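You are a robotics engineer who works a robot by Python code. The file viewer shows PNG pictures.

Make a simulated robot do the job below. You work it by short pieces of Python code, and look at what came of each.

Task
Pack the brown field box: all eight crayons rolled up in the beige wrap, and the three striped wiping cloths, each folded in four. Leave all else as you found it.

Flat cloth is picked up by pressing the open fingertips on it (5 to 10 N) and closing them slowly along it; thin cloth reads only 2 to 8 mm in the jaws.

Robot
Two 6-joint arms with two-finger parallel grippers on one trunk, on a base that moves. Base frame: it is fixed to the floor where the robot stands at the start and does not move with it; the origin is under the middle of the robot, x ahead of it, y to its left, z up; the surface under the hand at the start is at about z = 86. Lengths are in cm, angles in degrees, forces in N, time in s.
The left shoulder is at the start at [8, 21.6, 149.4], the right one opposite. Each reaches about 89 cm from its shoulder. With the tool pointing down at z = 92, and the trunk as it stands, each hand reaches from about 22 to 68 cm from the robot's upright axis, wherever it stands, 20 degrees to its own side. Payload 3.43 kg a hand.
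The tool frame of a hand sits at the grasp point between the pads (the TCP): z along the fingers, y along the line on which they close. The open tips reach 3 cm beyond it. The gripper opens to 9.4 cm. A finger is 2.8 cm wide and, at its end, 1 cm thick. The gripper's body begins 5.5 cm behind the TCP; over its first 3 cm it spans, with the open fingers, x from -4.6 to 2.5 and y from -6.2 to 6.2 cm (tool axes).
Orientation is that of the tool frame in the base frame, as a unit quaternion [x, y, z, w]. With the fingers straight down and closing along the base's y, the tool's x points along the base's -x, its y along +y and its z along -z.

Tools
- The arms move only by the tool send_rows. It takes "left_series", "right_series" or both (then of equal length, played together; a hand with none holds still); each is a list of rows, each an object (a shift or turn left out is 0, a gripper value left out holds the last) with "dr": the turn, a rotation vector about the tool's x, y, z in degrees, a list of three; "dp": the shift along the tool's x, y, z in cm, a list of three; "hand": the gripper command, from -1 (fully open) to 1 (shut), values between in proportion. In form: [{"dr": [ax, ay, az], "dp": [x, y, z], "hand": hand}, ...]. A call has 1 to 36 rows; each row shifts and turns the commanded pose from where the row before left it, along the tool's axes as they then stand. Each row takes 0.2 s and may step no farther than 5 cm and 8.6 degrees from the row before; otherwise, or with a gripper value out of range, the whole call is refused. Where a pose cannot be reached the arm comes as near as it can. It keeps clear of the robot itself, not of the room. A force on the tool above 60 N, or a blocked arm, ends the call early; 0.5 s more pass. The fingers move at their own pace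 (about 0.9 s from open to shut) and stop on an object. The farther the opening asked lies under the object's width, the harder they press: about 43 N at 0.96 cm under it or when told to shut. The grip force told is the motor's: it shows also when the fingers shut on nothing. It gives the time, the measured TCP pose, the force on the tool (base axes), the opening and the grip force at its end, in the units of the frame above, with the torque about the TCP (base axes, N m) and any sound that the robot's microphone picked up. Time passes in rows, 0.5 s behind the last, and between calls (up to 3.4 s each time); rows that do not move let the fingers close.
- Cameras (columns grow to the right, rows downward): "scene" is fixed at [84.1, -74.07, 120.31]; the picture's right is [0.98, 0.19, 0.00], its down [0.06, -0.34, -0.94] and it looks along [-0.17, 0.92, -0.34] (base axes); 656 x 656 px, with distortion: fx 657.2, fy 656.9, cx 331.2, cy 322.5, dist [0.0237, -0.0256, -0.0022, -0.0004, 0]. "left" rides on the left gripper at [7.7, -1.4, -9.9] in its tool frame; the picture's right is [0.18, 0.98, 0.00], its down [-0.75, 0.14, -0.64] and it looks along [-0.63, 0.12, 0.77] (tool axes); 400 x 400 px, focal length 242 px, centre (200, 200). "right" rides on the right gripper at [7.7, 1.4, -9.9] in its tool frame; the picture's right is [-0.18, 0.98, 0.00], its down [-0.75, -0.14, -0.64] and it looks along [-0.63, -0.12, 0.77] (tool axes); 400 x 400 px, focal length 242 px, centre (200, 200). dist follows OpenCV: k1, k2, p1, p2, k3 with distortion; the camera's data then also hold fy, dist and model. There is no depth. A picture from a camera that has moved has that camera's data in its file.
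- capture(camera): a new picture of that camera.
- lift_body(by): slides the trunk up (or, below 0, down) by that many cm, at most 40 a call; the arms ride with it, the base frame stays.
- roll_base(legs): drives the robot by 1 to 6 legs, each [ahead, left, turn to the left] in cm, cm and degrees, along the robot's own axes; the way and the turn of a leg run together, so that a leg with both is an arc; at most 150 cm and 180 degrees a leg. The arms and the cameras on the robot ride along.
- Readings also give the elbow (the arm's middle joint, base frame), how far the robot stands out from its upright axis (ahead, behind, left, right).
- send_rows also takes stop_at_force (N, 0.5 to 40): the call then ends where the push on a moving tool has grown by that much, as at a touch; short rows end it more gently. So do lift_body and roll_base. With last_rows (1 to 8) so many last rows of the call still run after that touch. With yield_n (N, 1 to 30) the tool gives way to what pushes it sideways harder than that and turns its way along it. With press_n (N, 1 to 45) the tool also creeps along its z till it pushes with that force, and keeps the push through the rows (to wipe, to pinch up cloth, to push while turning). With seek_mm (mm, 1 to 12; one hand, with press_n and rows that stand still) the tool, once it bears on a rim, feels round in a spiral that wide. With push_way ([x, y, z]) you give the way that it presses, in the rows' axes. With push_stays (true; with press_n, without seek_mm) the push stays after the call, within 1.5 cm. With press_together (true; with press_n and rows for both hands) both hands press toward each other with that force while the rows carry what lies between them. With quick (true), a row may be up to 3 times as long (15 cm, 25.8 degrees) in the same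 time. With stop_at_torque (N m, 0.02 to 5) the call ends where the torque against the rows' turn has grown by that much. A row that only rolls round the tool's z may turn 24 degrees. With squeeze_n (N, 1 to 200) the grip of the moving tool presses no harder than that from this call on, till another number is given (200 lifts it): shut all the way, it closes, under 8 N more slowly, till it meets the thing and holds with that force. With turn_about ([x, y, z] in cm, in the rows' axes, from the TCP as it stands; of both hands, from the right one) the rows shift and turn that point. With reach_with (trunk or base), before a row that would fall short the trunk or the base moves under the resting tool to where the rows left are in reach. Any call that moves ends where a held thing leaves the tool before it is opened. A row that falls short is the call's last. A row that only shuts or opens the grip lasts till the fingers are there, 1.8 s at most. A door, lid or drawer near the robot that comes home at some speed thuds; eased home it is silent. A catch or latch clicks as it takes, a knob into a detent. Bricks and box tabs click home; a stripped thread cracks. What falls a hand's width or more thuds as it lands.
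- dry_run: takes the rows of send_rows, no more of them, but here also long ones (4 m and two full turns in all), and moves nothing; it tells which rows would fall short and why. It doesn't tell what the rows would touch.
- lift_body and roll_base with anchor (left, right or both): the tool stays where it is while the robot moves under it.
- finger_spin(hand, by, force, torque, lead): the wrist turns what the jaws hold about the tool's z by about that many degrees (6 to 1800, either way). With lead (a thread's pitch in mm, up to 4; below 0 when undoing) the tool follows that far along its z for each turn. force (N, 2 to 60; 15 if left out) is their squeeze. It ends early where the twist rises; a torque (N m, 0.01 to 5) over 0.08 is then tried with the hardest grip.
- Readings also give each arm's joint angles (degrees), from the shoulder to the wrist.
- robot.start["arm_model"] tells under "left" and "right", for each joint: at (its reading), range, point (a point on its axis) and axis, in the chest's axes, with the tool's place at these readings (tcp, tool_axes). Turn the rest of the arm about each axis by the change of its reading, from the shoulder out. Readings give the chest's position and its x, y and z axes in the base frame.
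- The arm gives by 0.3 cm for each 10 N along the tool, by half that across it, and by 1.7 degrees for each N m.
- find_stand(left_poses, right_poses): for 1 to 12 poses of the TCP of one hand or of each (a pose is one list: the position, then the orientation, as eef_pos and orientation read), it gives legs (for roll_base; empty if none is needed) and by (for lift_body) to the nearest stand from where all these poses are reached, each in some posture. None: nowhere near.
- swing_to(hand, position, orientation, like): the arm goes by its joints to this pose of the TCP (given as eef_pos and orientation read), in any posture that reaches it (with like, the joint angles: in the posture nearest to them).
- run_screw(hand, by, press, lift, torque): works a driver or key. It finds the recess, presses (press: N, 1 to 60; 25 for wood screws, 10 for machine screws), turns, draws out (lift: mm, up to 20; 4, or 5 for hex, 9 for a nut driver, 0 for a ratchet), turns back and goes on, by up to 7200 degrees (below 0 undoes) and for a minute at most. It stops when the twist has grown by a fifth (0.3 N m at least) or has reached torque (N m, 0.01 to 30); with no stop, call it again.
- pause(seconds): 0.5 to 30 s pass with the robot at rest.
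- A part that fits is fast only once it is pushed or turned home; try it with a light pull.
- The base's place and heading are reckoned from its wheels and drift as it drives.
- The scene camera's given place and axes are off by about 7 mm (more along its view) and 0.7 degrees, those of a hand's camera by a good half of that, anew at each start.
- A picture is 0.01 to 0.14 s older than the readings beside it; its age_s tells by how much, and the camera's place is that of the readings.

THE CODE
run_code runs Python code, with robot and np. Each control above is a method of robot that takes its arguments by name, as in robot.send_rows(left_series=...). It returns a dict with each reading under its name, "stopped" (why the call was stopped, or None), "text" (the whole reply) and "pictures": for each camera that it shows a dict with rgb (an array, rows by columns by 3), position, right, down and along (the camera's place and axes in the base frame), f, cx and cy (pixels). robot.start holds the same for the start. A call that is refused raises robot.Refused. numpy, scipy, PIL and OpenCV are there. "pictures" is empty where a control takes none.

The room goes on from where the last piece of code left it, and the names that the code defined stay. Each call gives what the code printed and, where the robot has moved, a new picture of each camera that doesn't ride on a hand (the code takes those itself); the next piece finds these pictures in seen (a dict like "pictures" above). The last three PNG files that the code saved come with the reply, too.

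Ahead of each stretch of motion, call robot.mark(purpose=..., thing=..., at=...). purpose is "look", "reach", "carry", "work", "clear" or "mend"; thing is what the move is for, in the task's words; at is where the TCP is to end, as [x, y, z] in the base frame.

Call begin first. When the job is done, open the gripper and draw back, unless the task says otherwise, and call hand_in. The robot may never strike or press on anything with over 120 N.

Request:
begin()

```text
The code runs in /workdir/runs/start0.
t: 0.0
left_eef_pos: [52.67, 26.63, 105.73]
left_orientation: [0.0, 1.0, 0.0, 0.0]
left_contact_force: [0.0, 0.0, 0.0]
left_ft_torque: [0.0, 0.0, 0.0]
left_finger_gap: 9.41
left_grip_force: 0.1
left_joint angles: [6.5, 17.8, 0.0, 97.4, 0.0, -115.2, -6.5]
left_elbow: [22.5, 23.2, 116.1]
right_eef_pos: [44.14, -13.17, 98.95]
right_orientation: [0.0, 1.0, 0.0, 0.0]
right_contact_force: [0.0, 0.0, 0.0]
right_ft_torque: [0.0, 0.0, 0.0]
right_finger_gap: 9.41
right_grip_force: 0.0
right_joint angles: [-13.1, 3.2, 0.0, 104.4, 0.0, -107.5, 13.1]
right_elbow: [13.5, -20.3, 113.5]
trunk travel left (down, up): [-82.6, 1.4]
robot x, y, heading: [-0.08, 0.18, -0.1]
stands out: [57.0, 33.0, 33.0, 30.0]
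chest position: [0.03, -0.0, 149.42]
chest axes: [[1.0, 0.0, -0.0002], [0.0, 1.0, 0.0], [0.0002, 0.0, 1.0]]
at 0 s; pictures: scene
```

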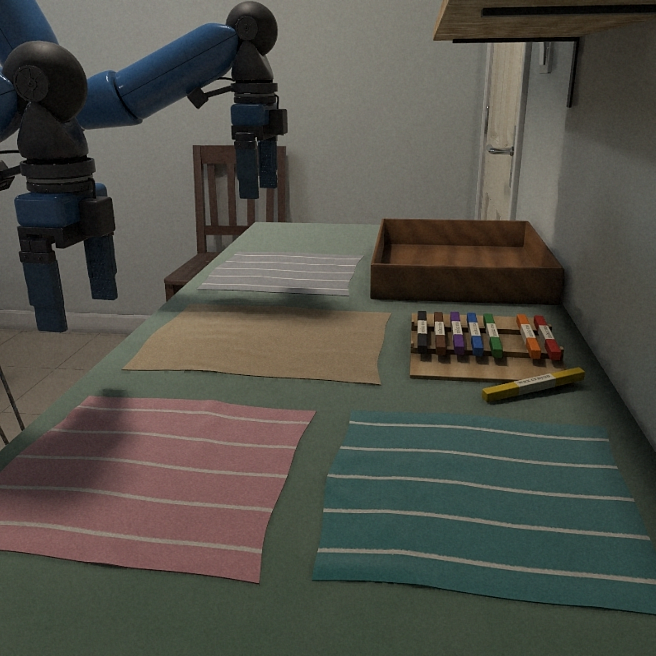

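```python
from PIL import Image
import json
print(robot.start.keys())
print(robot.start['text'])
P={}
for c in ['scene','left','right']:
    r=robot.capture(camera=c)
    p=r['pictures'][c]
    P[c]=p
    print(c,{k:v for k,v in p.items() if k!='rgb'})
    im=Image.fromarray(p['rgb'])
    im=im.resize((im.width*2,im.height*2),Image.LANCZOS)
    im.save(f'{c}0.png')
print(robot.start['arm_model'])
```

```text
dict_keys(['stopped', 'text', 't', 'left_eef_pos', 'left_orientation', 'left_contact_force', 'left_ft_torque', 'left_finger_gap', 'left_grip_force', 'left_joint angles', 'left_elbow', 'right_eef_pos', 'right_orientation', 'right_contact_force', 'right_ft_torque', 'right_finger_gap', 'right_grip_force', 'right_joint angles', 'right_elbow', 'trunk travel left (down, up)', 'robot x, y, heading', 'stands out', 'chest position', 'chest axes', 'pictures', 'arm_model'])
t: 0.0
left_eef_pos: [52.67, 26.63, 105.73]
left_orientation: [0.0, 1.0, 0.0, 0.0]
left_contact_force: [0.0, 0.0, 0.0]
left_ft_torque: [0.0, 0.0, 0.0]
left_finger_gap: 9.41
left_grip_force: 0.1
left_joint angles: [6.5, 17.8, 0.0, 97.4, 0.0, -115.2, -6.5]
left_elbow: [22.5, 23.2, 116.1]
right_eef_pos: [44.14, -13.17, 98.95]
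right_orientation: [0.0, 1.0, 0.0, 0.0]
right_contact_force: [0.0, 0.0, 0.0]
right_ft_torque: [0.0, 0.0, 0.0]
right_finger_gap: 9.41
right_grip_force: 0.0
right_joint angles: [-13.1, 3.2, 0.0, 104.4, 0.0, -107.5, 13.1]
right_elbow: [13.5, -20.3, 113.5]
trunk travel left (down, up): [-82.6, 1.4]
robot x, y, heading: [-0.08, 0.18, -0.1]
stands out: [57.0, 33.0, 33.0, 30.0]
chest position: [0.03, -0.0, 149.42]
chest axes: [[1.0, 0.0, -0.0002], [0.0, 1.0, 0.0], [0.0002, 0.0, 1.0]]
scene {'position': array([ 84.1 , -74.07, 120.31]), 'right': array([0.9827, 0.1852, 0.    ]), 'down': array([ 0.0634, -0.3366, -0.9395]), 'along': array([-0.174 ,  0.9232, -0.3426]), 'f': 657.2, 'cx': 331.2, 'cy': 322.5, 'fy': 656.9, 'dist': array([ 0.0237, -0.0256, -0.0022, -0.0004,  0.    ]), 'model': 'radial', 'age_s': 0.112}
left {'position': array([ 44.91,  25.11, 115.65]), 'right': array([-0.1845,  0.9828,  0.0015]), 'down': array([0.7536, 0.1405, 0.6422]), 'along': array([ 0.631 ,  0.1196, -0.7666]), 'f': 241.9, 'cx': 200.0, 'cy': 200.0, 'age_s': 0.132}
right {'position': array([ 36.43, -11.7 , 108.97]), 'right': array([1.836e-01, 9.830e-01, 2.000e-04]), 'down': array([ 0.7542, -0.141 ,  0.6414]), 'along': array([ 0.6304, -0.1176, -0.7673]), 'f': 241.9, 'cx': 200.0, 'cy': 200.0, 'age_s': 0.132}
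{'left': {'at': [6.46, 17.84, 0.0, 97.41, -0.04, -115.21, -6.49], 'range': [[-107.0, 107.0], [-66.0, 124.0], [0.0, 0.0], [2.0, 147.0], [-164.0, 164.0], [-115.0, 115.0], [-172.0, 172.0]], 'point': [[7.97, 21.56, 10.21], [7.97, 21.56, 0.02], [11.28, 21.93, -10.33], [22.51, 23.21, -33.34], [33.21, 24.42, -32.35], [52.61, 26.61, -23.14], [52.62, 26.62, -30.14]], 'axis': [[-0.0002, 0.0, 1.0], [0.1125, -0.9937, 0.0], [0.0, 0.0, 0.0], [0.1125, -0.9937, 0.0], [-0.8987, -0.1018, -0.4267], [0.1128, -0.9936, -0.0006], [-0.0007, -0.0007, 1.0]], 'slides': [False, False, False, False, False, False, False], 'tcp': [52.63, 26.63, -43.64], 'tool_axes': [[-1.0, 0.0002, -0.0007], [0.0002, 1.0, 0.0007], [0.0007, 0.0007, -1.0]]}, 'right': {'at': [-13.09, 3.16, 0.0, 104.36, -0.01, -107.54, 13.08], 'range': [[-107.0, 107.0], [-66.0, 124.0], [0.0, 0.0], [2.0, 147.0], [-164.0, 164.0], [-115.0, 115.0], [-172.0, 172.0]], 'point': [[7.97, -21.57, 10.21], [7.97, -21.57, 0.02], [8.55, -21.43, -10.83], [13.52, -20.28, -35.96], [24.04, -17.83, -36.43], [44.1, -13.17, -29.93], [44.1, -13.17, -36.93]], 'axis': [[0.0002, 0.0, -1.0], [0.2264, -0.974, 0.0], [0.0, 0.0, 0.0], [0.2264, -0.974, 0.0], [0.9288, 0.2159, 0.3011], [0.2264, -0.974, 0.0002], [-0.0002, -0.0002, -1.0]], 'slides': [False, False, False, False, False, False, False], 'tcp': [44.1, -13.17, -50.43], 'tool_axes': [[-1.0, 0.0, 0.0002], [0.0, 1.0, -0.0002], [-0.0002, -0.0002, -1.0]]}}
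at 0 s; pictures: scene0.png, left0.png, right0.png
```

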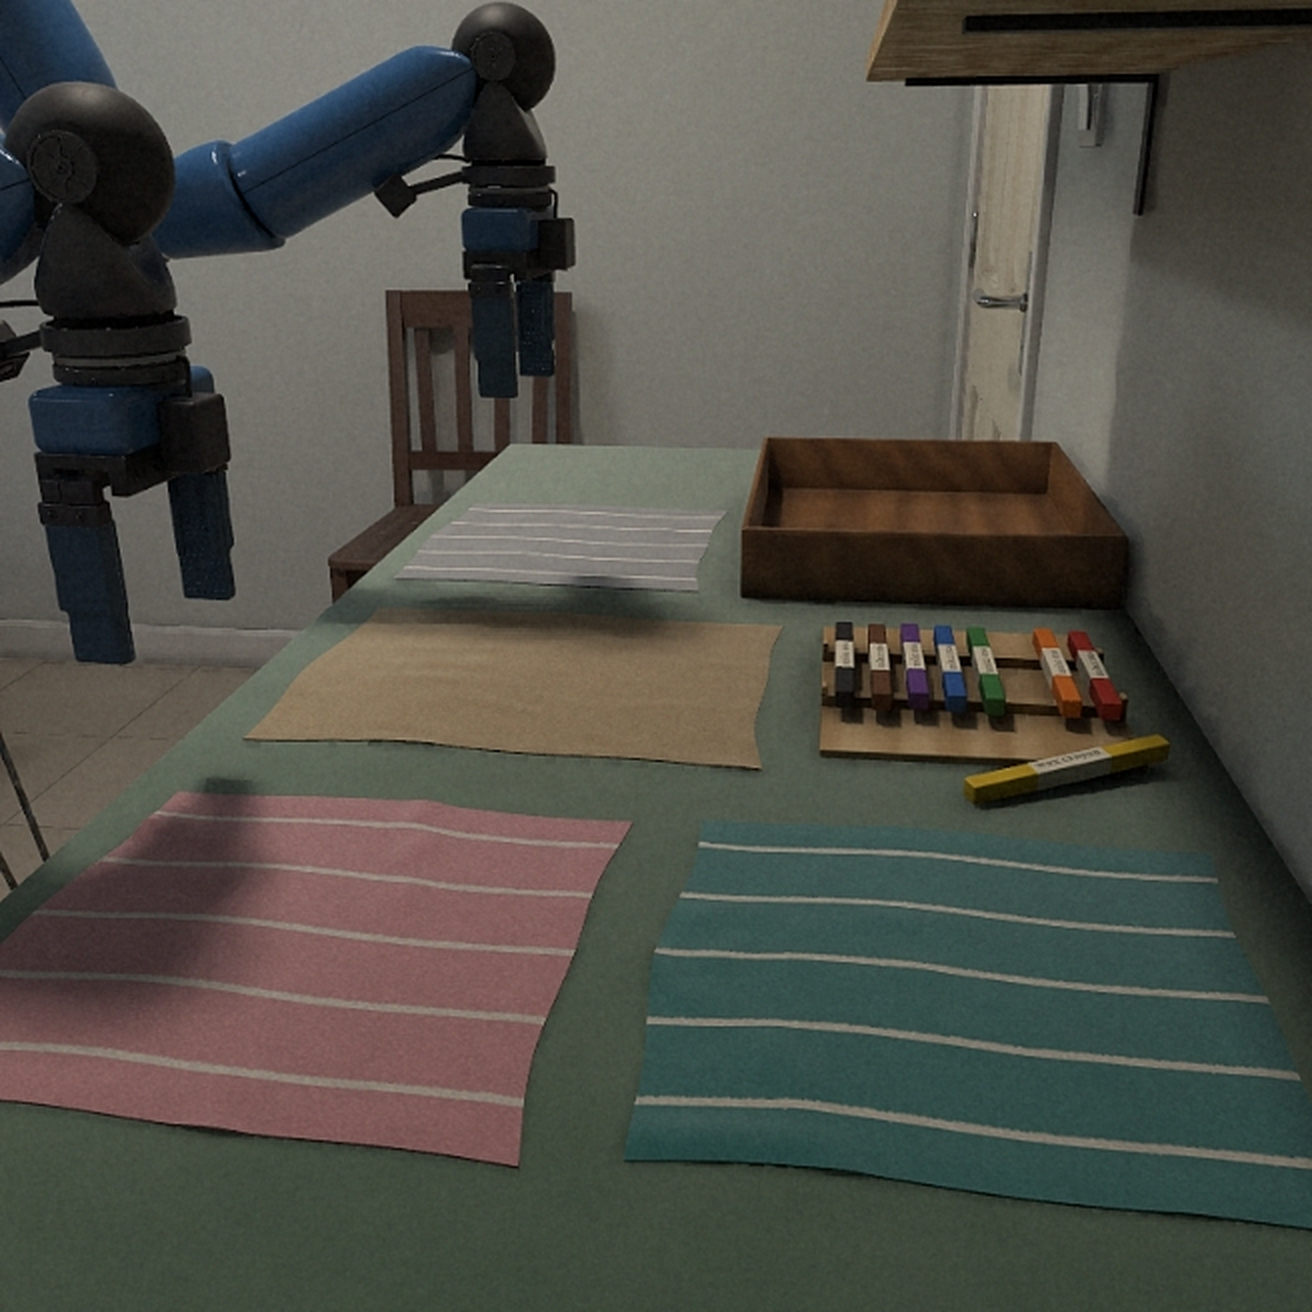

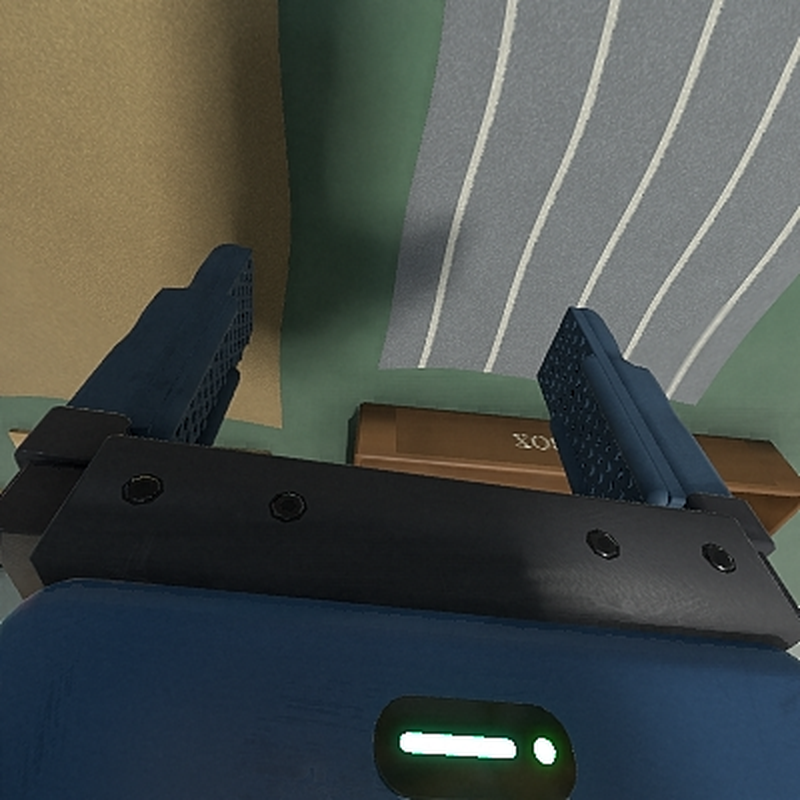

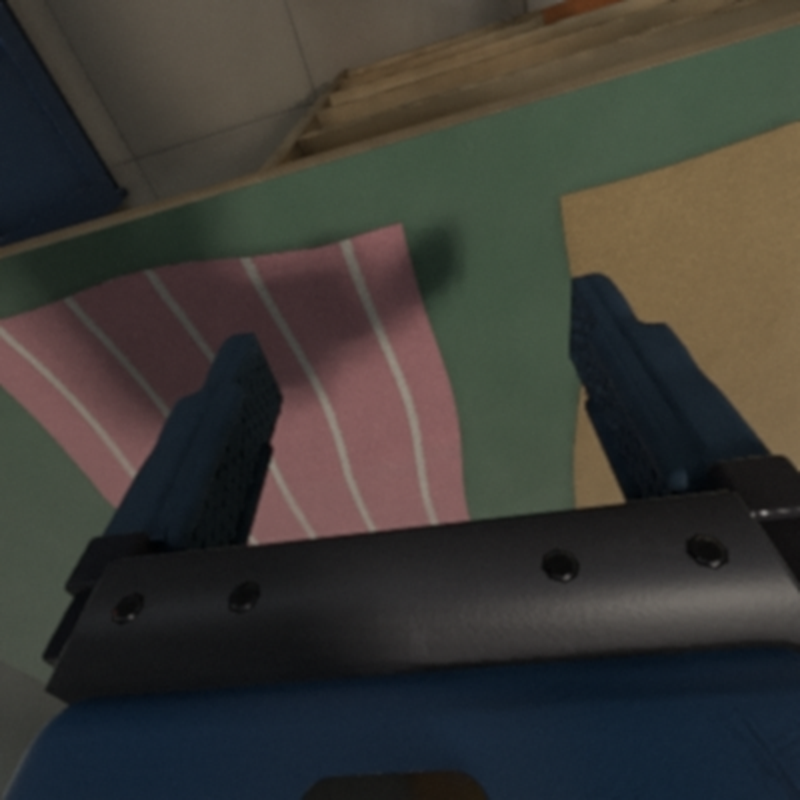

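```python
import cv2
from scipy.spatial.transform import Rotation as Rot
from PIL import ImageDraw
def proj(p,X):
    X=np.asarray(X,float); d=X-p['position']
    z=d@p['along']; x=(d@p['right'])/z; y=(d@p['down'])/z
    if 'dist' in p:
        k1,k2,p1,p2,k3=p['dist']; r2=x*x+y*y
        rad=1+k1*r2+k2*r2*r2+k3*r2**3
        x,y=x*rad+2*p1*x*y+p2*(r2+2*x*x), y*rad+p1*(r2+2*y*y)+2*p2*x*y
    u=p['f']*x+p['cx']; v=p.get('fy',p['f'])*y+p['cy']
    u=np.where(z>0,u,-1e4)
    return np.stack([u,v],-1)
def ray(p,u,v):
    x=(u-p['cx'])/p['f']; y=(v-p['cy'])/p.get('fy',p['f'])
    if 'dist' in p:
        q=cv2.undistortPoints(np.array([[[x,y]]],float),np.eye(3),np.array(p['dist'])).ravel(); x,y=q
    d=p['along']+x*p['right']+y*p['down']; return d/np.linalg.norm(d)
def hit(p,u,v,z=86):
    d=ray(p,u,v); t=(z-p['position'][2])/d[2]; return p['position']+t*d
def tri(obs):
    A=np.zeros((3,3));b=np.zeros(3)
    for p,u,v in obs:
        d=ray(p,u,v);M=np.eye(3)-np.outer(d,d);A+=M;b+=M@p['position']
    X=np.linalg.solve(A,b)
    return X,[np.round(proj(p,X)-[u,v],1) for p,u,v in obs]
def ortho(p,name,xr=(30,105),yr=(-50,65),z=86,s=10,grid=5,gain=1.4):
    # picture up = +x, picture left = +y
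    xs=np.arange(xr[1],xr[0],-1/s); ys=np.arange(yr[1],yr[0],-1/s)
    Y,X=np.meshgrid(ys,xs); W=np.stack([X,Y,np.full_like(X,z)],-1)
    uv=proj(p,W).astype(np.float32)
    im=cv2.remap(p['rgb'],uv[...,0],uv[...,1],cv2.INTER_CUBIC)
    im=np.clip(im.astype(float)*gain,0,255).astype(np.uint8)
    I=Image.fromarray(im); D=ImageDraw.Draw(I,'RGBA')
    if grid:
        for x in range(int(np.ceil(xr[0]/grid)*grid),int(xr[1])+1,grid):
            r=(xr[1]-x)*s; D.line([(0,r),(I.width,r)],fill=(255,255,255,60)); D.text((2,r+1),str(x),fill=(255,255,0))
        for y in range(int(np.ceil(yr[0]/grid)*grid),int(yr[1])+1,grid):
            c=(yr[1]-y)*s; D.line([(c,0),(c,I.height)],fill=(255,255,255,60)); D.text((c+2,2),str(y),fill=(255,255,0))
    if name: I.save(name)
    return I
def crop(p,name,box,k=4,gain=1.4):
    im=np.clip(p['rgb'].astype(float)*gain,0,255).astype(np.uint8)
    I=Image.fromarray(im).crop(box); I=I.resize((I.width*k,I.height*k),Image.BICUBIC)
    if name: I.save(name)
    return I
ortho(P['scene'],'o_s.png',xr=(30,110),yr=(-50,70))
crop(P['scene'],'c_s.png',(390,290,610,420),6)
a=ortho(P['left'],None,xr=(30,110),yr=(-50,70)); b=ortho(P['right'],None,xr=(30,110),yr=(-50,70))
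I=a.copy(); I.paste(b.crop((700,0,1200,800)),(700,0)); I.save('o_h.png')
S=P['scene']
for n,(u,v) in dict(pinkFL=(178,793),pinkFR=(631,821),pinkNR=(519,1166),tealNL=(625,1160),tealFL=(703,822),tealFR=(1213,855),wrapNL=(243,739),wrapNR=(761,769),wrapFR=(783,627),wrapFL=(378,610),greyNL=(395,578),greyNR=(697,591),greyFR=(727,512),greyFL=(474,506),boxNL=(741,598),boxNR=(1122,610)).items():
    print(n,hit(S,u/2,v/2).round(1))
print(tri([(S,178/2,793/2),(P['right'],402/2,225/2)]))
print(tri([(S,243/2,739/2),(P['right'],562/2,197/2)]))
print(tri([(S,783/2,627/2),(P['left'],282/2,429/2)]))
print(tri([(S,697/2,591/2),(P['left'],380/2,366/2)]))
print(tri([(S,727/2,512/2),(P['left'],697/2,404/2)]))
```

```text
pinkFL [ 43.7 -11.5  86. ]
pinkFR [ 70.3 -10.1  86. ]
pinkNR [ 71.8 -37.1  86. ]
tealNL [ 75.6 -36.1  86. ]
tealFL [74.2 -9.5 86. ]
tealFR [101.3  -8.2  86. ]
wrapNL [43.7 -3.7 86. ]
wrapNR [76.6 -2.1 86. ]
wrapFR [75.3 24.2 86. ]
wrapFL [42.2 22.3 86. ]
greyNL [40.2 31.  86. ]
greyNR [67.1 32.2 86. ]
greyFR [65.8 59.8 86. ]
greyFL [38.8 57.3 86. ]
boxNL [71.1 31.  86. ]
boxNR [102.1  33.5  86. ]
(array([ 44.50980836, -13.01544191,  86.7342089 ]), [array([-1.1,  0.5]), array([1. , 0.9])])
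(array([44.64538829, -5.75376913, 86.82002284]), [array([-1.7,  1.1]), array([1.8, 1.8])])
(array([74.94347607, 20.8140934 , 86.52409392]), [array([-4.4,  3.9]), array([0.8, 5.2])])
(array([66.96419989, 27.93007054, 86.71391034]), [array([-4.9,  3.7]), array([1.1, 6.6])])
(array([65.94417825, 53.53071785, 86.82155238]), [array([-3.6,  3.8]), array([1.3, 6.3])])
at 0 s; pictures: o_s.png, c_s.png, o_h.png
```

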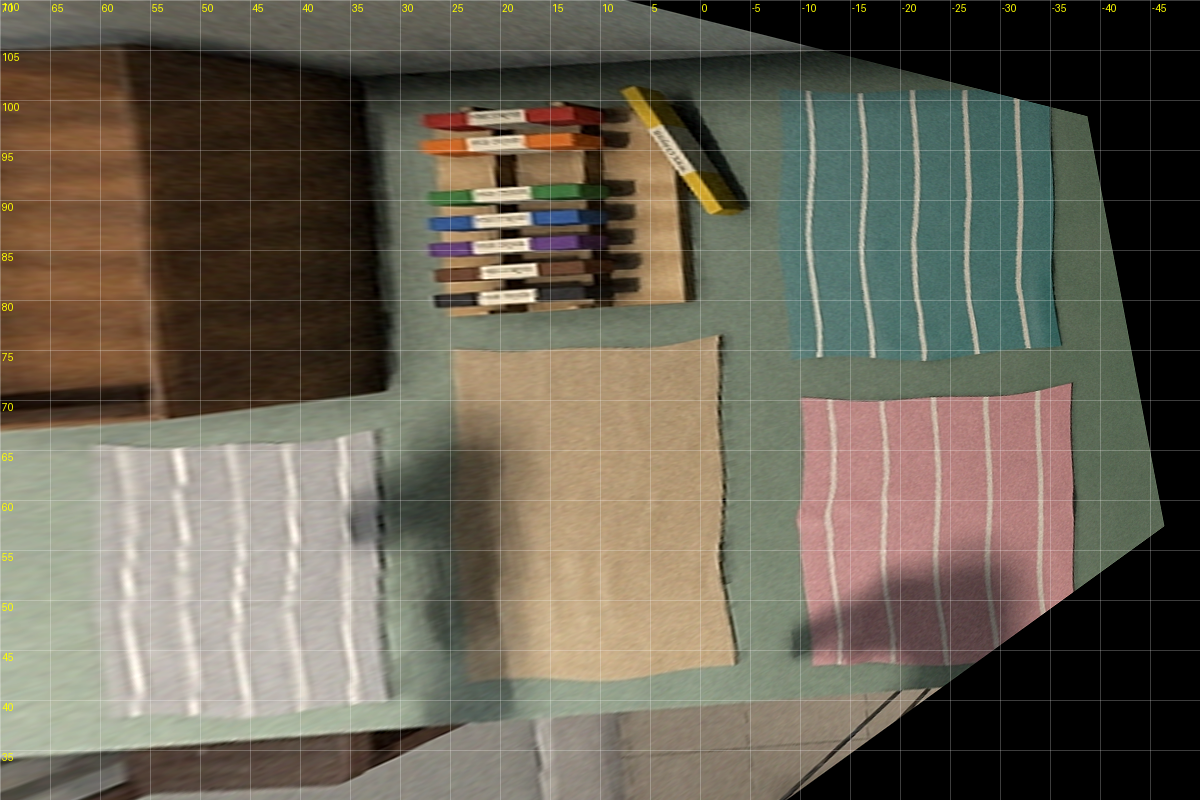

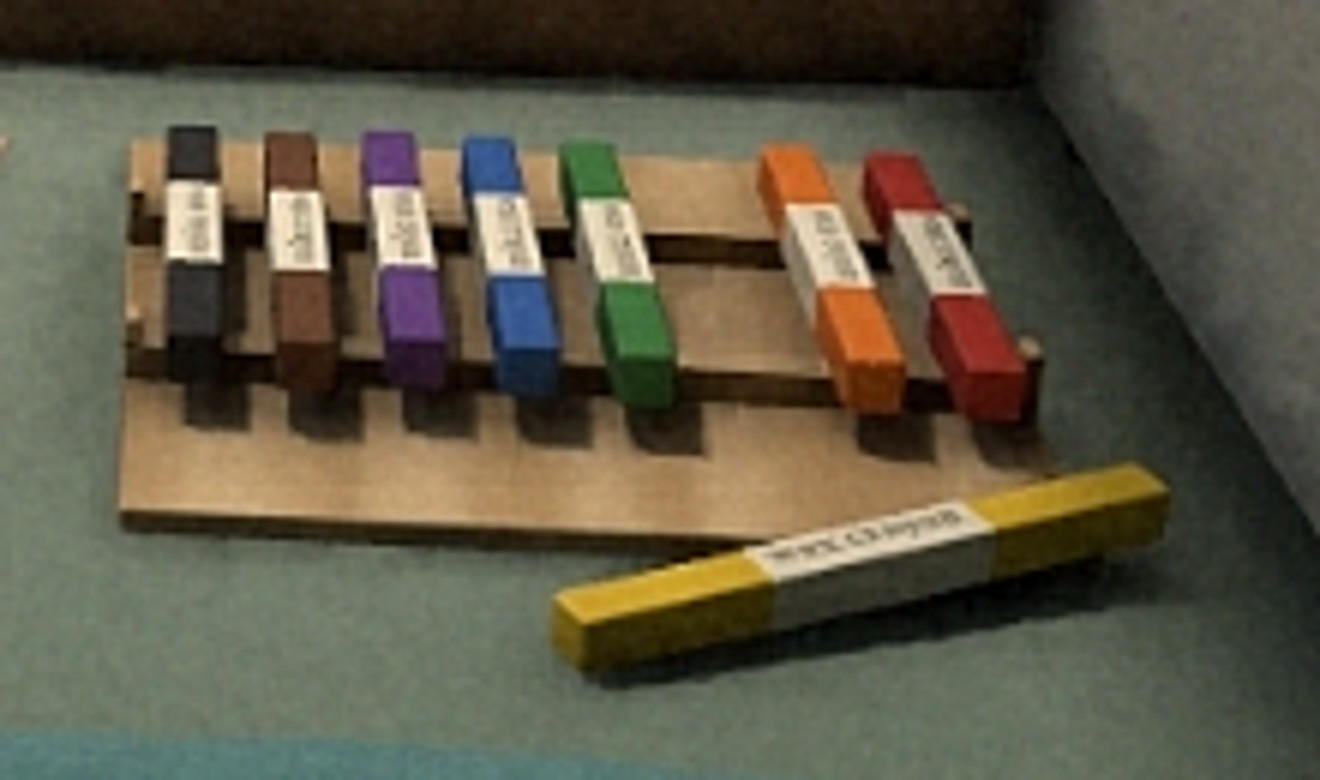

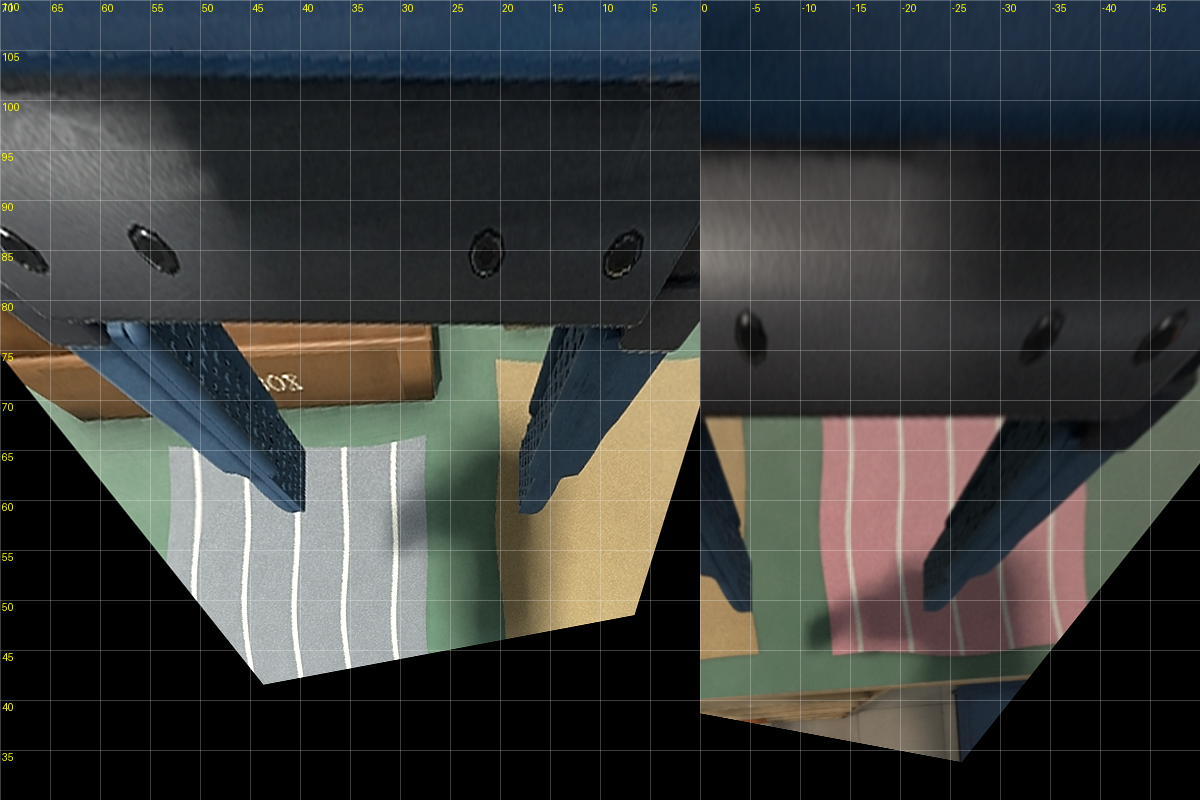

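```python
def quat(R): return Rot.from_matrix(R).as_quat().round(5).tolist()
R0=np.diag([-1.,1,-1])
def Rz(a): return Rot.from_euler('z',a,degrees=True).as_matrix()
def Ry(a): return Rot.from_euler('y',a,degrees=True).as_matrix()
def Rx(a): return Rot.from_euler('x',a,degrees=True).as_matrix()
for x in [75,80,85,90,95,98]:
    for yaw in [90]:
        r=robot.find_stand(left_poses=[[x,12,90]+quat(Rz(yaw)@R0)])
        print(x,yaw,{k:v for k,v in r.items() if k in('legs','by','text')})
for x in [85,90,98]:
    r=robot.find_stand(right_poses=[[x,-25,89]+quat(R0)]); print(x,r['text'])
    r=robot.find_stand(left_poses=[[x,45,92]+quat(R0)]); print(x,r['text'])
# shelf
for (u,v) in [(578,38),(570,107),(433,40),(452,41),(483,12)]:
    d=ray(S,u,v); 
    print((u,v),d.round(3),[(S['position']+d*t).round(1) for t in ((102-84.1)/d[0],)] )
crop(P['right'],'a.png',(0,0,400,150),3,gain=2)
crop(S,'b.png',(400,0,656,320),4,gain=2)
crop(S,'c.png',(0,280,330,480),4,gain=1.8)
```

```text
75 90 {'text': 'legs: [[7.5, 0.0, 0.0], [0.0, 0.0, -60.0]]\nby: -10.0', 'legs': [[7.5, 0.0, 0.0], [0.0, 0.0, -60.0]], 'by': -10.0}
80 90 {'text': 'legs: [[7.5, 0.0, 0.0], [0.0, 0.0, -30.0]]\nby: -20.0', 'legs': [[7.5, 0.0, 0.0], [0.0, 0.0, -30.0]], 'by': -20.0}
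85 90 {'text': 'legs: [[7.5, 7.5, 0.0], [0.0, 0.0, -60.0]]\nby: -20.0', 'legs': [[7.5, 7.5, 0.0], [0.0, 0.0, -60.0]], 'by': -20.0}
90 90 {'text': 'legs: [[7.5, 7.5, 0.0], [0.0, 0.0, -60.0]]\nby: -20.0', 'legs': [[7.5, 7.5, 0.0], [0.0, 0.0, -60.0]], 'by': -20.0}
95 90 {'text': 'legs: None\nby: None', 'legs': None, 'by': None}
98 90 {'text': 'legs: None\nby: None', 'legs': None, 'by': None}
85 legs: [[7.5, 0.0, 0.0], [0.0, 0.0, 30.0]]
by: -30.0
85 legs: [[7.5, 37.5, 0.0], [0.0, 0.0, -60.0]]
by: -20.0
90 legs: [[7.5, -7.5, 0.0], [0.0, 0.0, 60.0]]
by: -30.0
90 legs: None
by: None
98 legs: None
by: None
98 legs: None
by: None
(578, 38) [0.144 0.988 0.053] [array([102. ,  48.9, 126.9])]
(570, 107) [ 0.144  0.989 -0.033] [array([102. ,  48.5, 116.2])]
(433, 40) [-0.045  0.998  0.054] [array([ 102. , -469.2,   99.1])]
(452, 41) [-0.019  0.998  0.052] [array([ 102. , -999.4,   72.1])]
(483, 12) [0.019 0.996 0.087] [array([102. , 844.3, 200.5])]
at 0 s; pictures: scene, a.png, b.png, c.png
```

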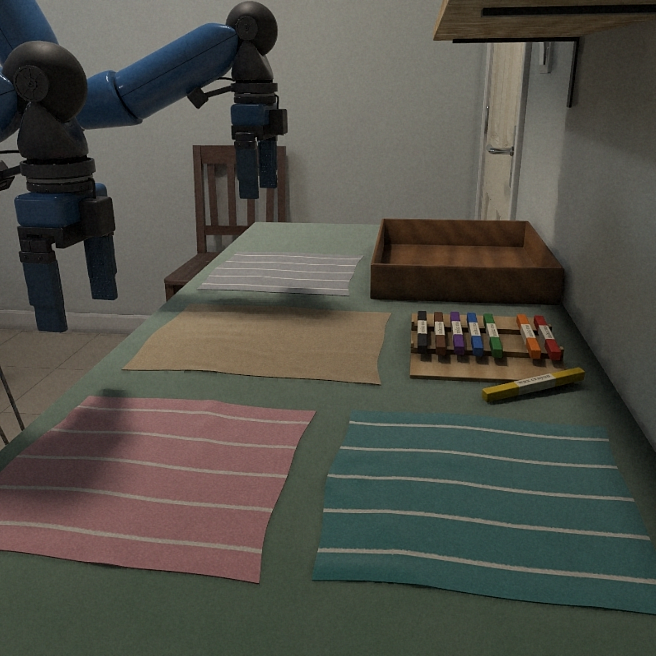

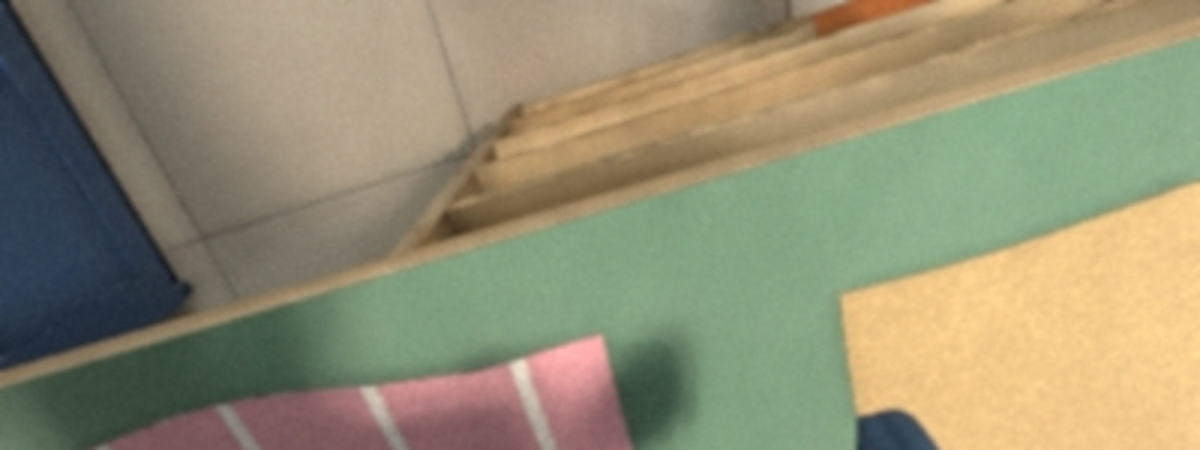

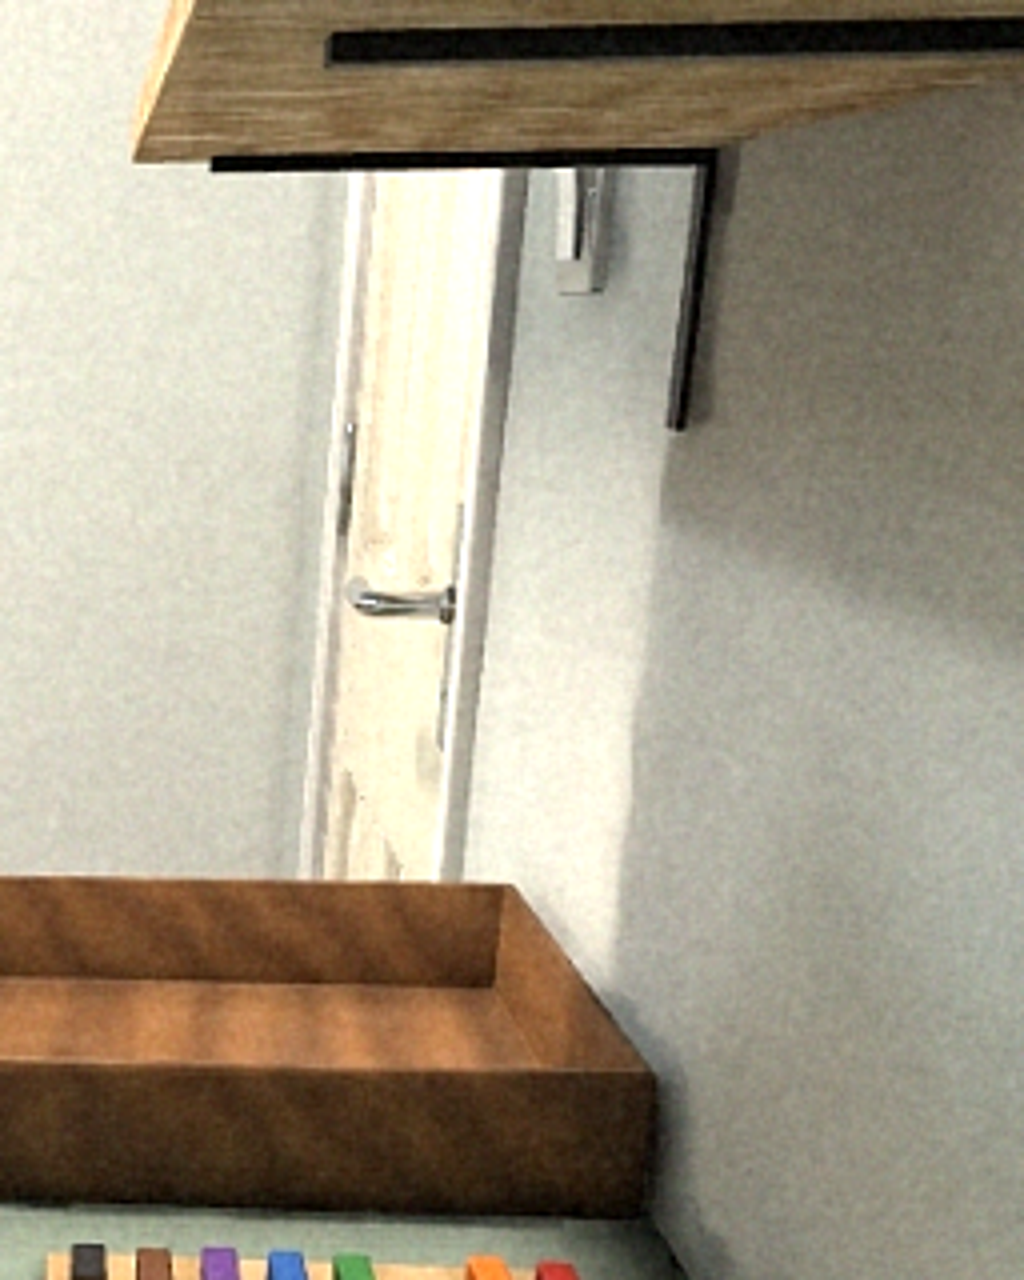

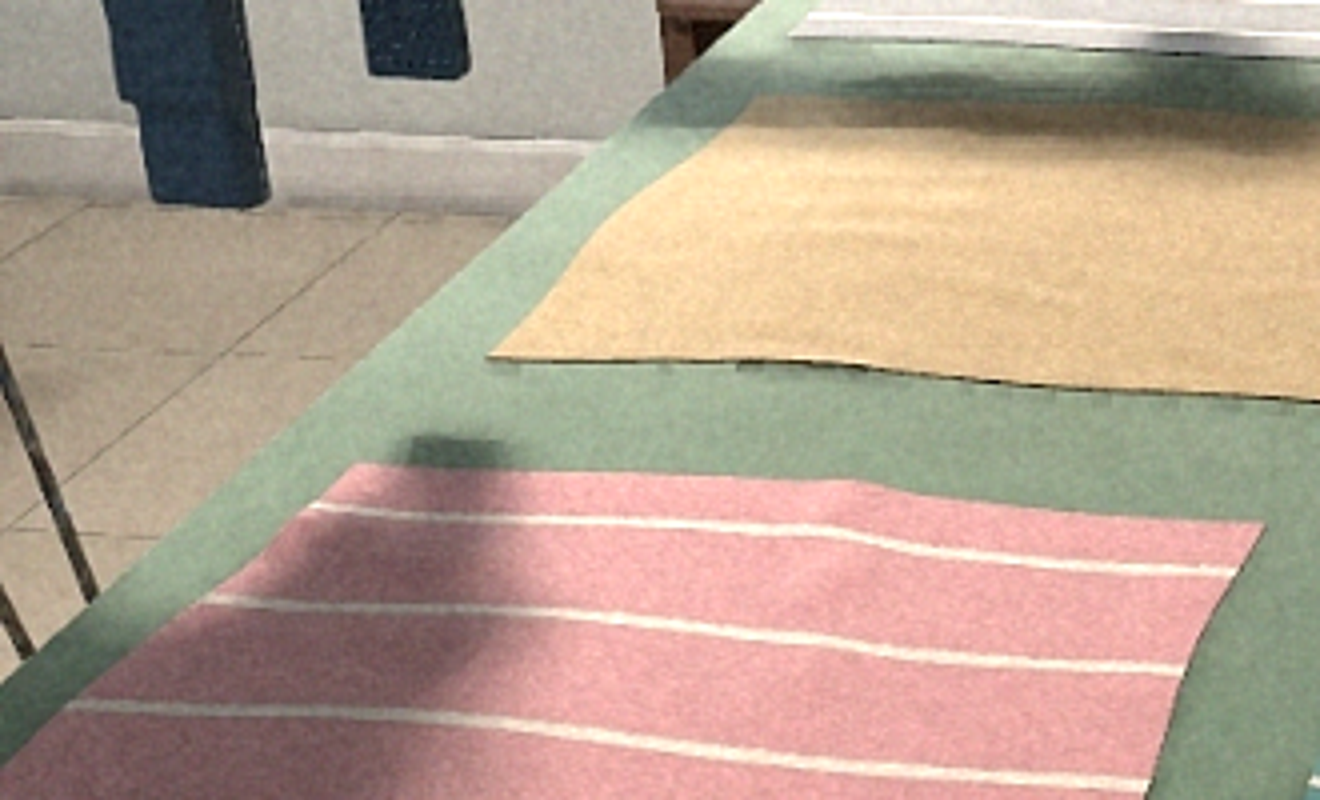

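```python
def Rq(q): return Rot.from_quat(q).as_matrix()
def tipbox(pos,R,gap):
    out=[]
    for s in (-1,1):
        for (x,y) in [(-1.4,gap/2),(1.4,gap/2),(1.4,gap/2+1),(-1.4,gap/2+1)]:
            out.append(np.array(pos)+R@np.array([x,s*y,3.0]))
    return np.array(out)
def overlay(p,pts,box,k=8,gain=1.8,name=None):
    I=crop(p,None,box,k,gain); D=ImageDraw.Draw(I)
    for u,v in proj(p,pts):
        a,b=(u-box[0])*k,(v-box[1])*k
        D.ellipse([a-2,b-2,a+2,b+2],fill=(255,0,0))
    if name: I.save(name)
    return I
st=robot.start
tr=tipbox(st['right_eef_pos'],Rq(st['right_orientation']),9.41); tl=tipbox(st['left_eef_pos'],Rq(st['left_orientation']),9.41)
a=overlay(S,tr,(20,270,130,350)); b=overlay(S,tl,(225,160,295,215))
I=Image.new('RGB',(880+560,640)); I.paste(a,(0,0)); I.paste(b,(880,0)); I.save('a.png')
overlay(P['left'],tl,(80,100,340,230),5,name='b.png'); overlay(P['right'],tr,(80,110,340,240),5,name='c.png')
print(proj(S,tr).round(1),proj(S,tl).round(1))
```

```text
[[ 60.3 337.3]
 [ 35.2 335.4]
 [ 29.2 338.9]
 [ 54.7 340.8]
 [106.8 308. ]
 [ 84.3 306.5]
 [ 88.9 303.9]
 [111.1 305.3]] [[253.8 205.8]
 [236.1 205.2]
 [234.  206.3]
 [251.9 206.9]
 [270.6 195.9]
 [254.2 195.4]
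 [256.  194.4]
 [272.2 195. ]]
at 0 s; pictures: a.png, b.png, c.png
```

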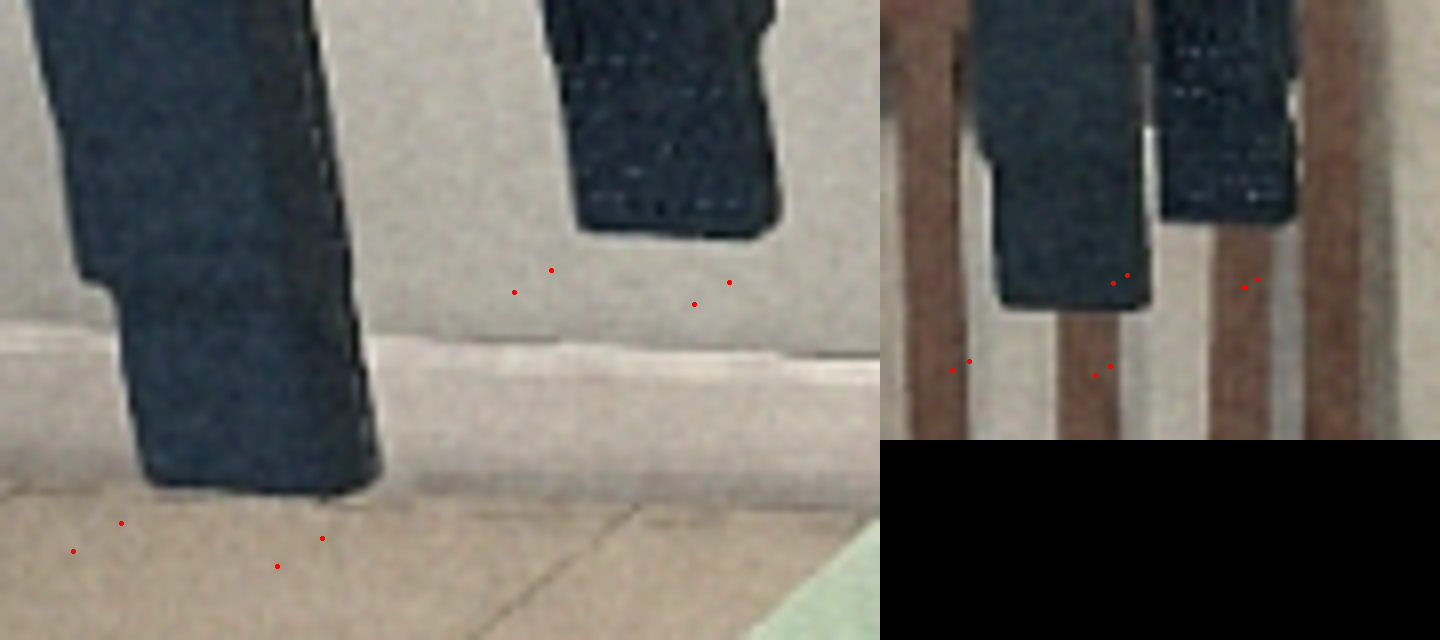

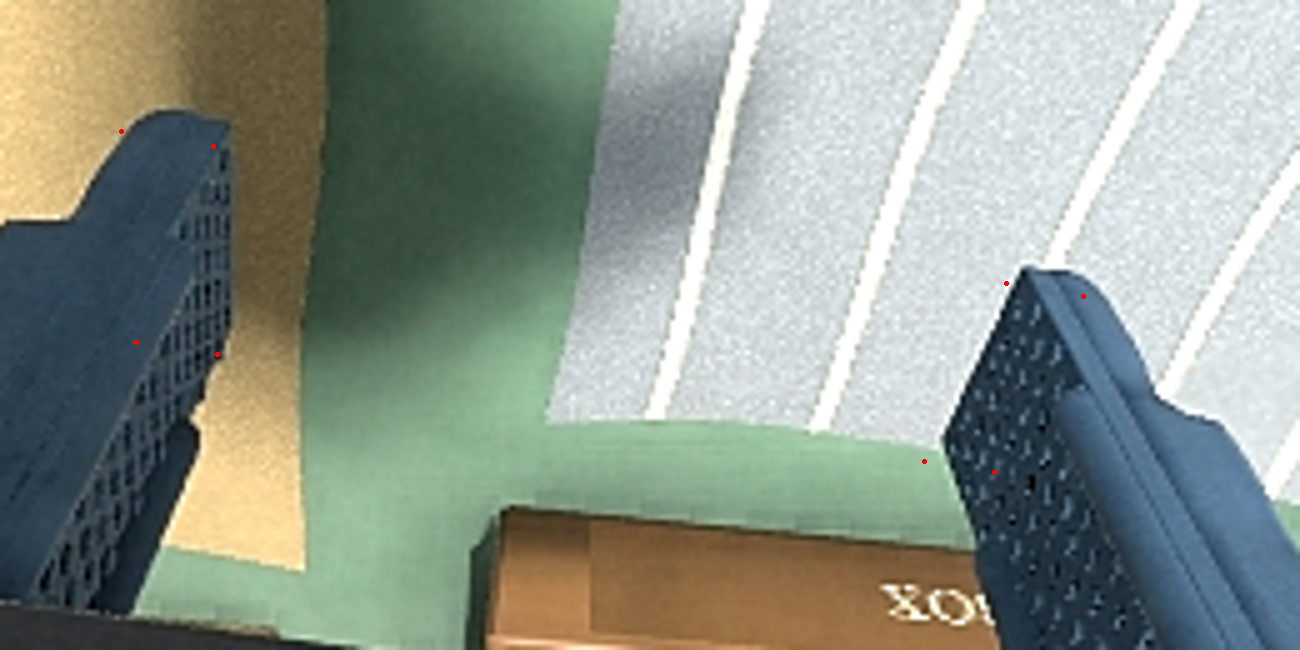

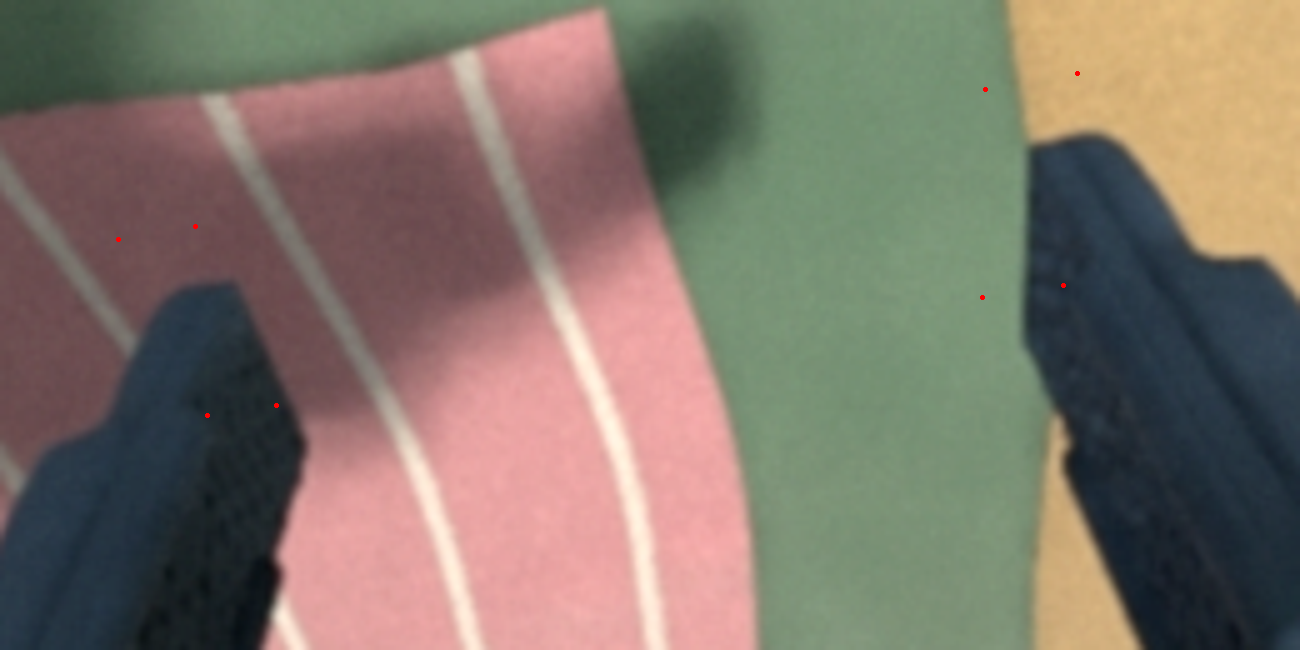

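```python
from scipy.optimize import least_squares
CAL={'scene':np.zeros(6),'left':np.zeros(6),'right':np.zeros(6)}
def fix(p,c,cal=None,off=None):
    v=(cal or CAL)[c]
    M=np.stack([p['right'],p['down'],p['along']],1)
    U,_,Vt=np.linalg.svd(M); M=U@Vt
    q=dict(p); q['position']=p['position']+M@v[:3]
    M2=M@Rot.from_rotvec(np.radians(v[3:])).as_matrix()
    q['right'],q['down'],q['along']=M2.T
    return q
def tp(pos,R,x,y,z=3): return np.array(pos)+R@np.array([x,y,z])
Lp,Rp=st['left_eef_pos'],st['right_eef_pos']; g=4.705
KN=[ # camera, picture, point, pixel, sigma
 ('left',P['left'],tp(Lp,R0,1.4,-g),(126,124.4),1),('left',P['left'],tp(Lp,R0,-1.4,-g),(126.2,165.6),1.5),
 ('left',P['left'],tp(Lp,R0,1.4,g),(284.6,153.2),1),('left',P['left'],tp(Lp,R0,-1.4,g),(268.6,188),1),
 ('right',P['right'],tp(Rp,R0,1.4,-g),(127,166.2),1),('right',P['right'],tp(Rp,R0,-1.4,-g),(141.2,199),1),
 ('right',P['right'],tp(Rp,R0,1.4,g),(285.8,139.4),1),('right',P['right'],tp(Rp,R0,-1.4,g),(284.8,179),1.5),
 ('scene',S,tp(Rp,R0,1.4,-g-.8),(37.9,330.9),1.5),('scene',S,tp(Rp,R0,-1.4,-g),(67.9,329.3),1),
 ('scene',S,tp(Rp,R0,1.4,g),(92.5,298.9),.7),('scene',S,tp(Rp,R0,-1.4,g),(115,300.1),1),
 ('scene',S,tp(Lp,R0,1.4,g),(260.1,187.8),.7),('scene',S,tp(Lp,R0,-1.4,g),(276.5,188),.7),
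 ('scene',S,tp(Lp,R0,-1.4,-g),(258.9,197.6),.7),('scene',S,tp(Lp,R0,1.4,-g-.8),(240.1,198.6),1)]
def h2(a): return (a[0]/2,a[1]/2)
LM=[ [('scene',S,h2(a)),(c,P[c],h2(b))] for a,c,b in [((178,793),'right',(402,225)),((155,814),'right',(345,241)),((104,859),'right',(246,259)),((38,912),'right',(148,270)),((243,739),'right',(562,197)),((783,627),'left',(282,429)),((697,591),'left',(380,366)),((727,512),'left',(697,404)),((741,598),'left',(361,403))]]
ZT=[86,0.6]
def BA():
    x0=np.concatenate([CAL['scene'],CAL['left'],CAL['right'],[ZT[0]]]+[hit(fix(l[0][1],l[0][0]),*l[0][2]) for l in LM])
    def res(x):
        cal={'scene':x[:6],'left':x[6:12],'right':x[12:18]}; r=[]
        r+=list(x[:6]/np.array([.6,.6,1,.6,.6,.6])); r+=list(x[6:18]/np.array([.35,.35,.5,.4,.4,.4]*2)); r.append((x[18]-ZT[0])/ZT[1])
        for c,p,X,uv,s in KN: r+=list((proj(fix(p,c,cal),X)-uv)/s)
        for i,l in enumerate(LM):
            X=x[19+3*i:22+3*i]; r.append((X[2]-x[18]-.15)/.1)
            for c,p,uv in l: r+=list((proj(fix(p,c,cal),X)-uv)/.8)
        return np.array(r)
    s=least_squares(res,x0); x=s.x
    CAL.update(scene=x[:6],left=x[6:12],right=x[12:18])
    print({k:v.round(2) for k,v in CAL.items()},'zt',x[18].round(2),'rms',np.sqrt(np.mean(s.fun**2)).round(2),np.abs(s.fun).max().round(1))
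    return x[19:].reshape(-1,3)
print(BA().round(1))
def ortho(p,name,xr=(30,105),yr=(-50,65),z=86,s=10,grid=5,gain=1.4):
    xs=xr[1]-(np.arange(int((xr[1]-xr[0])*s))+.5)/s; ys=yr[1]-(np.arange(int((yr[1]-yr[0])*s))+.5)/s
    Y,X=np.meshgrid(ys,xs); W=np.stack([X,Y,np.full_like(X,z)],-1)
    uv=(proj(p,W)-.5).astype(np.float32)
    im=cv2.remap(p['rgb'],uv[...,0],uv[...,1],cv2.INTER_CUBIC)
    im=np.clip(im.astype(float)*gain,0,255).astype(np.uint8)
    I=Image.fromarray(im); D=ImageDraw.Draw(I,'RGBA')
    if grid:
        for x in range(int(np.ceil(xr[0]/grid)*grid),int(xr[1])+1,grid):
            r=(xr[1]-x)*s; D.line([(0,r),(I.width,r)],fill=(255,255,255,60)); D.text((2,r+1),str(x),fill=(255,255,0))
        for y in range(int(np.ceil(yr[0]/grid)*grid),int(yr[1])+1,grid):
            c=(yr[1]-y)*s; D.line([(c,0),(c,I.height)],fill=(255,255,255,60)); D.text((c+2,2),str(y),fill=(255,255,0))
    if name: I.save(name)
    return I
SC=fix(S,'scene')
ortho(SC,'o_s.png',xr=(30,110),yr=(-50,70),z=86.15)
for n,(u,v) in dict(pinkFL=(178,793),pinkFR=(631,821),pinkNR=(519,1166),tealNL=(625,1160),tealFL=(703,822),tealFR=(1213,855),wrapNL=(243,739),wrapNR=(761,769),wrapFR=(783,627),wrapFL=(378,610),greyNL=(395,578),greyNR=(697,591),greyFR=(727,512),greyFL=(474,506),boxNL=(741,598),boxNR=(1122,610)).items():
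    print(n,hit(SC,u/2,v/2,86.15).round(1))
```

```text
{'scene': array([-0.26,  0.19, -0.08, -0.58, -0.39,  0.16]), 'left': array([-0.17,  0.21,  0.04, -0.18, -0.09, -0.18]), 'right': array([-0.43, -0.57,  0.04,  0.2 , -0.1 , -0.19])} zt 85.9 rms 0.46 1.6
[[ 43.9 -13.5  86. ]
 [ 44.1 -16.3  86.1]
 [ 44.2 -21.3  86.1]
 [ 43.9 -26.3  86. ]
 [ 44.   -6.2  86.1]
 [ 74.8  20.4  86. ]
 [ 66.8  27.5  86.1]
 [ 65.6  53.2  86.1]
 [ 70.6  26.6  86. ]]
pinkFL [ 44.  -13.8  86.2]
pinkFR [ 70.  -12.5  86.2]
pinkNR [ 71.5 -38.5  86.2]
tealNL [ 75.2 -37.5  86.2]
tealFL [ 73.8 -11.9  86.2]
tealFR [100.1 -10.6  86.2]
wrapNL [44.1 -6.4 86.2]
wrapNR [76.1 -4.8 86.2]
wrapFR [74.8 19.9 86.2]
wrapFL [42.8 18.2 86.2]
greyNL [41.  26.3 86.2]
greyNR [66.9 27.4 86.2]
greyFR [65.6 52.8 86.2]
greyFL [39.8 50.7 86.2]
boxNL [70.7 26.2 86.2]
boxNR [100.5  28.4  86.2]
at 0 s; pictures: o_s.png
```

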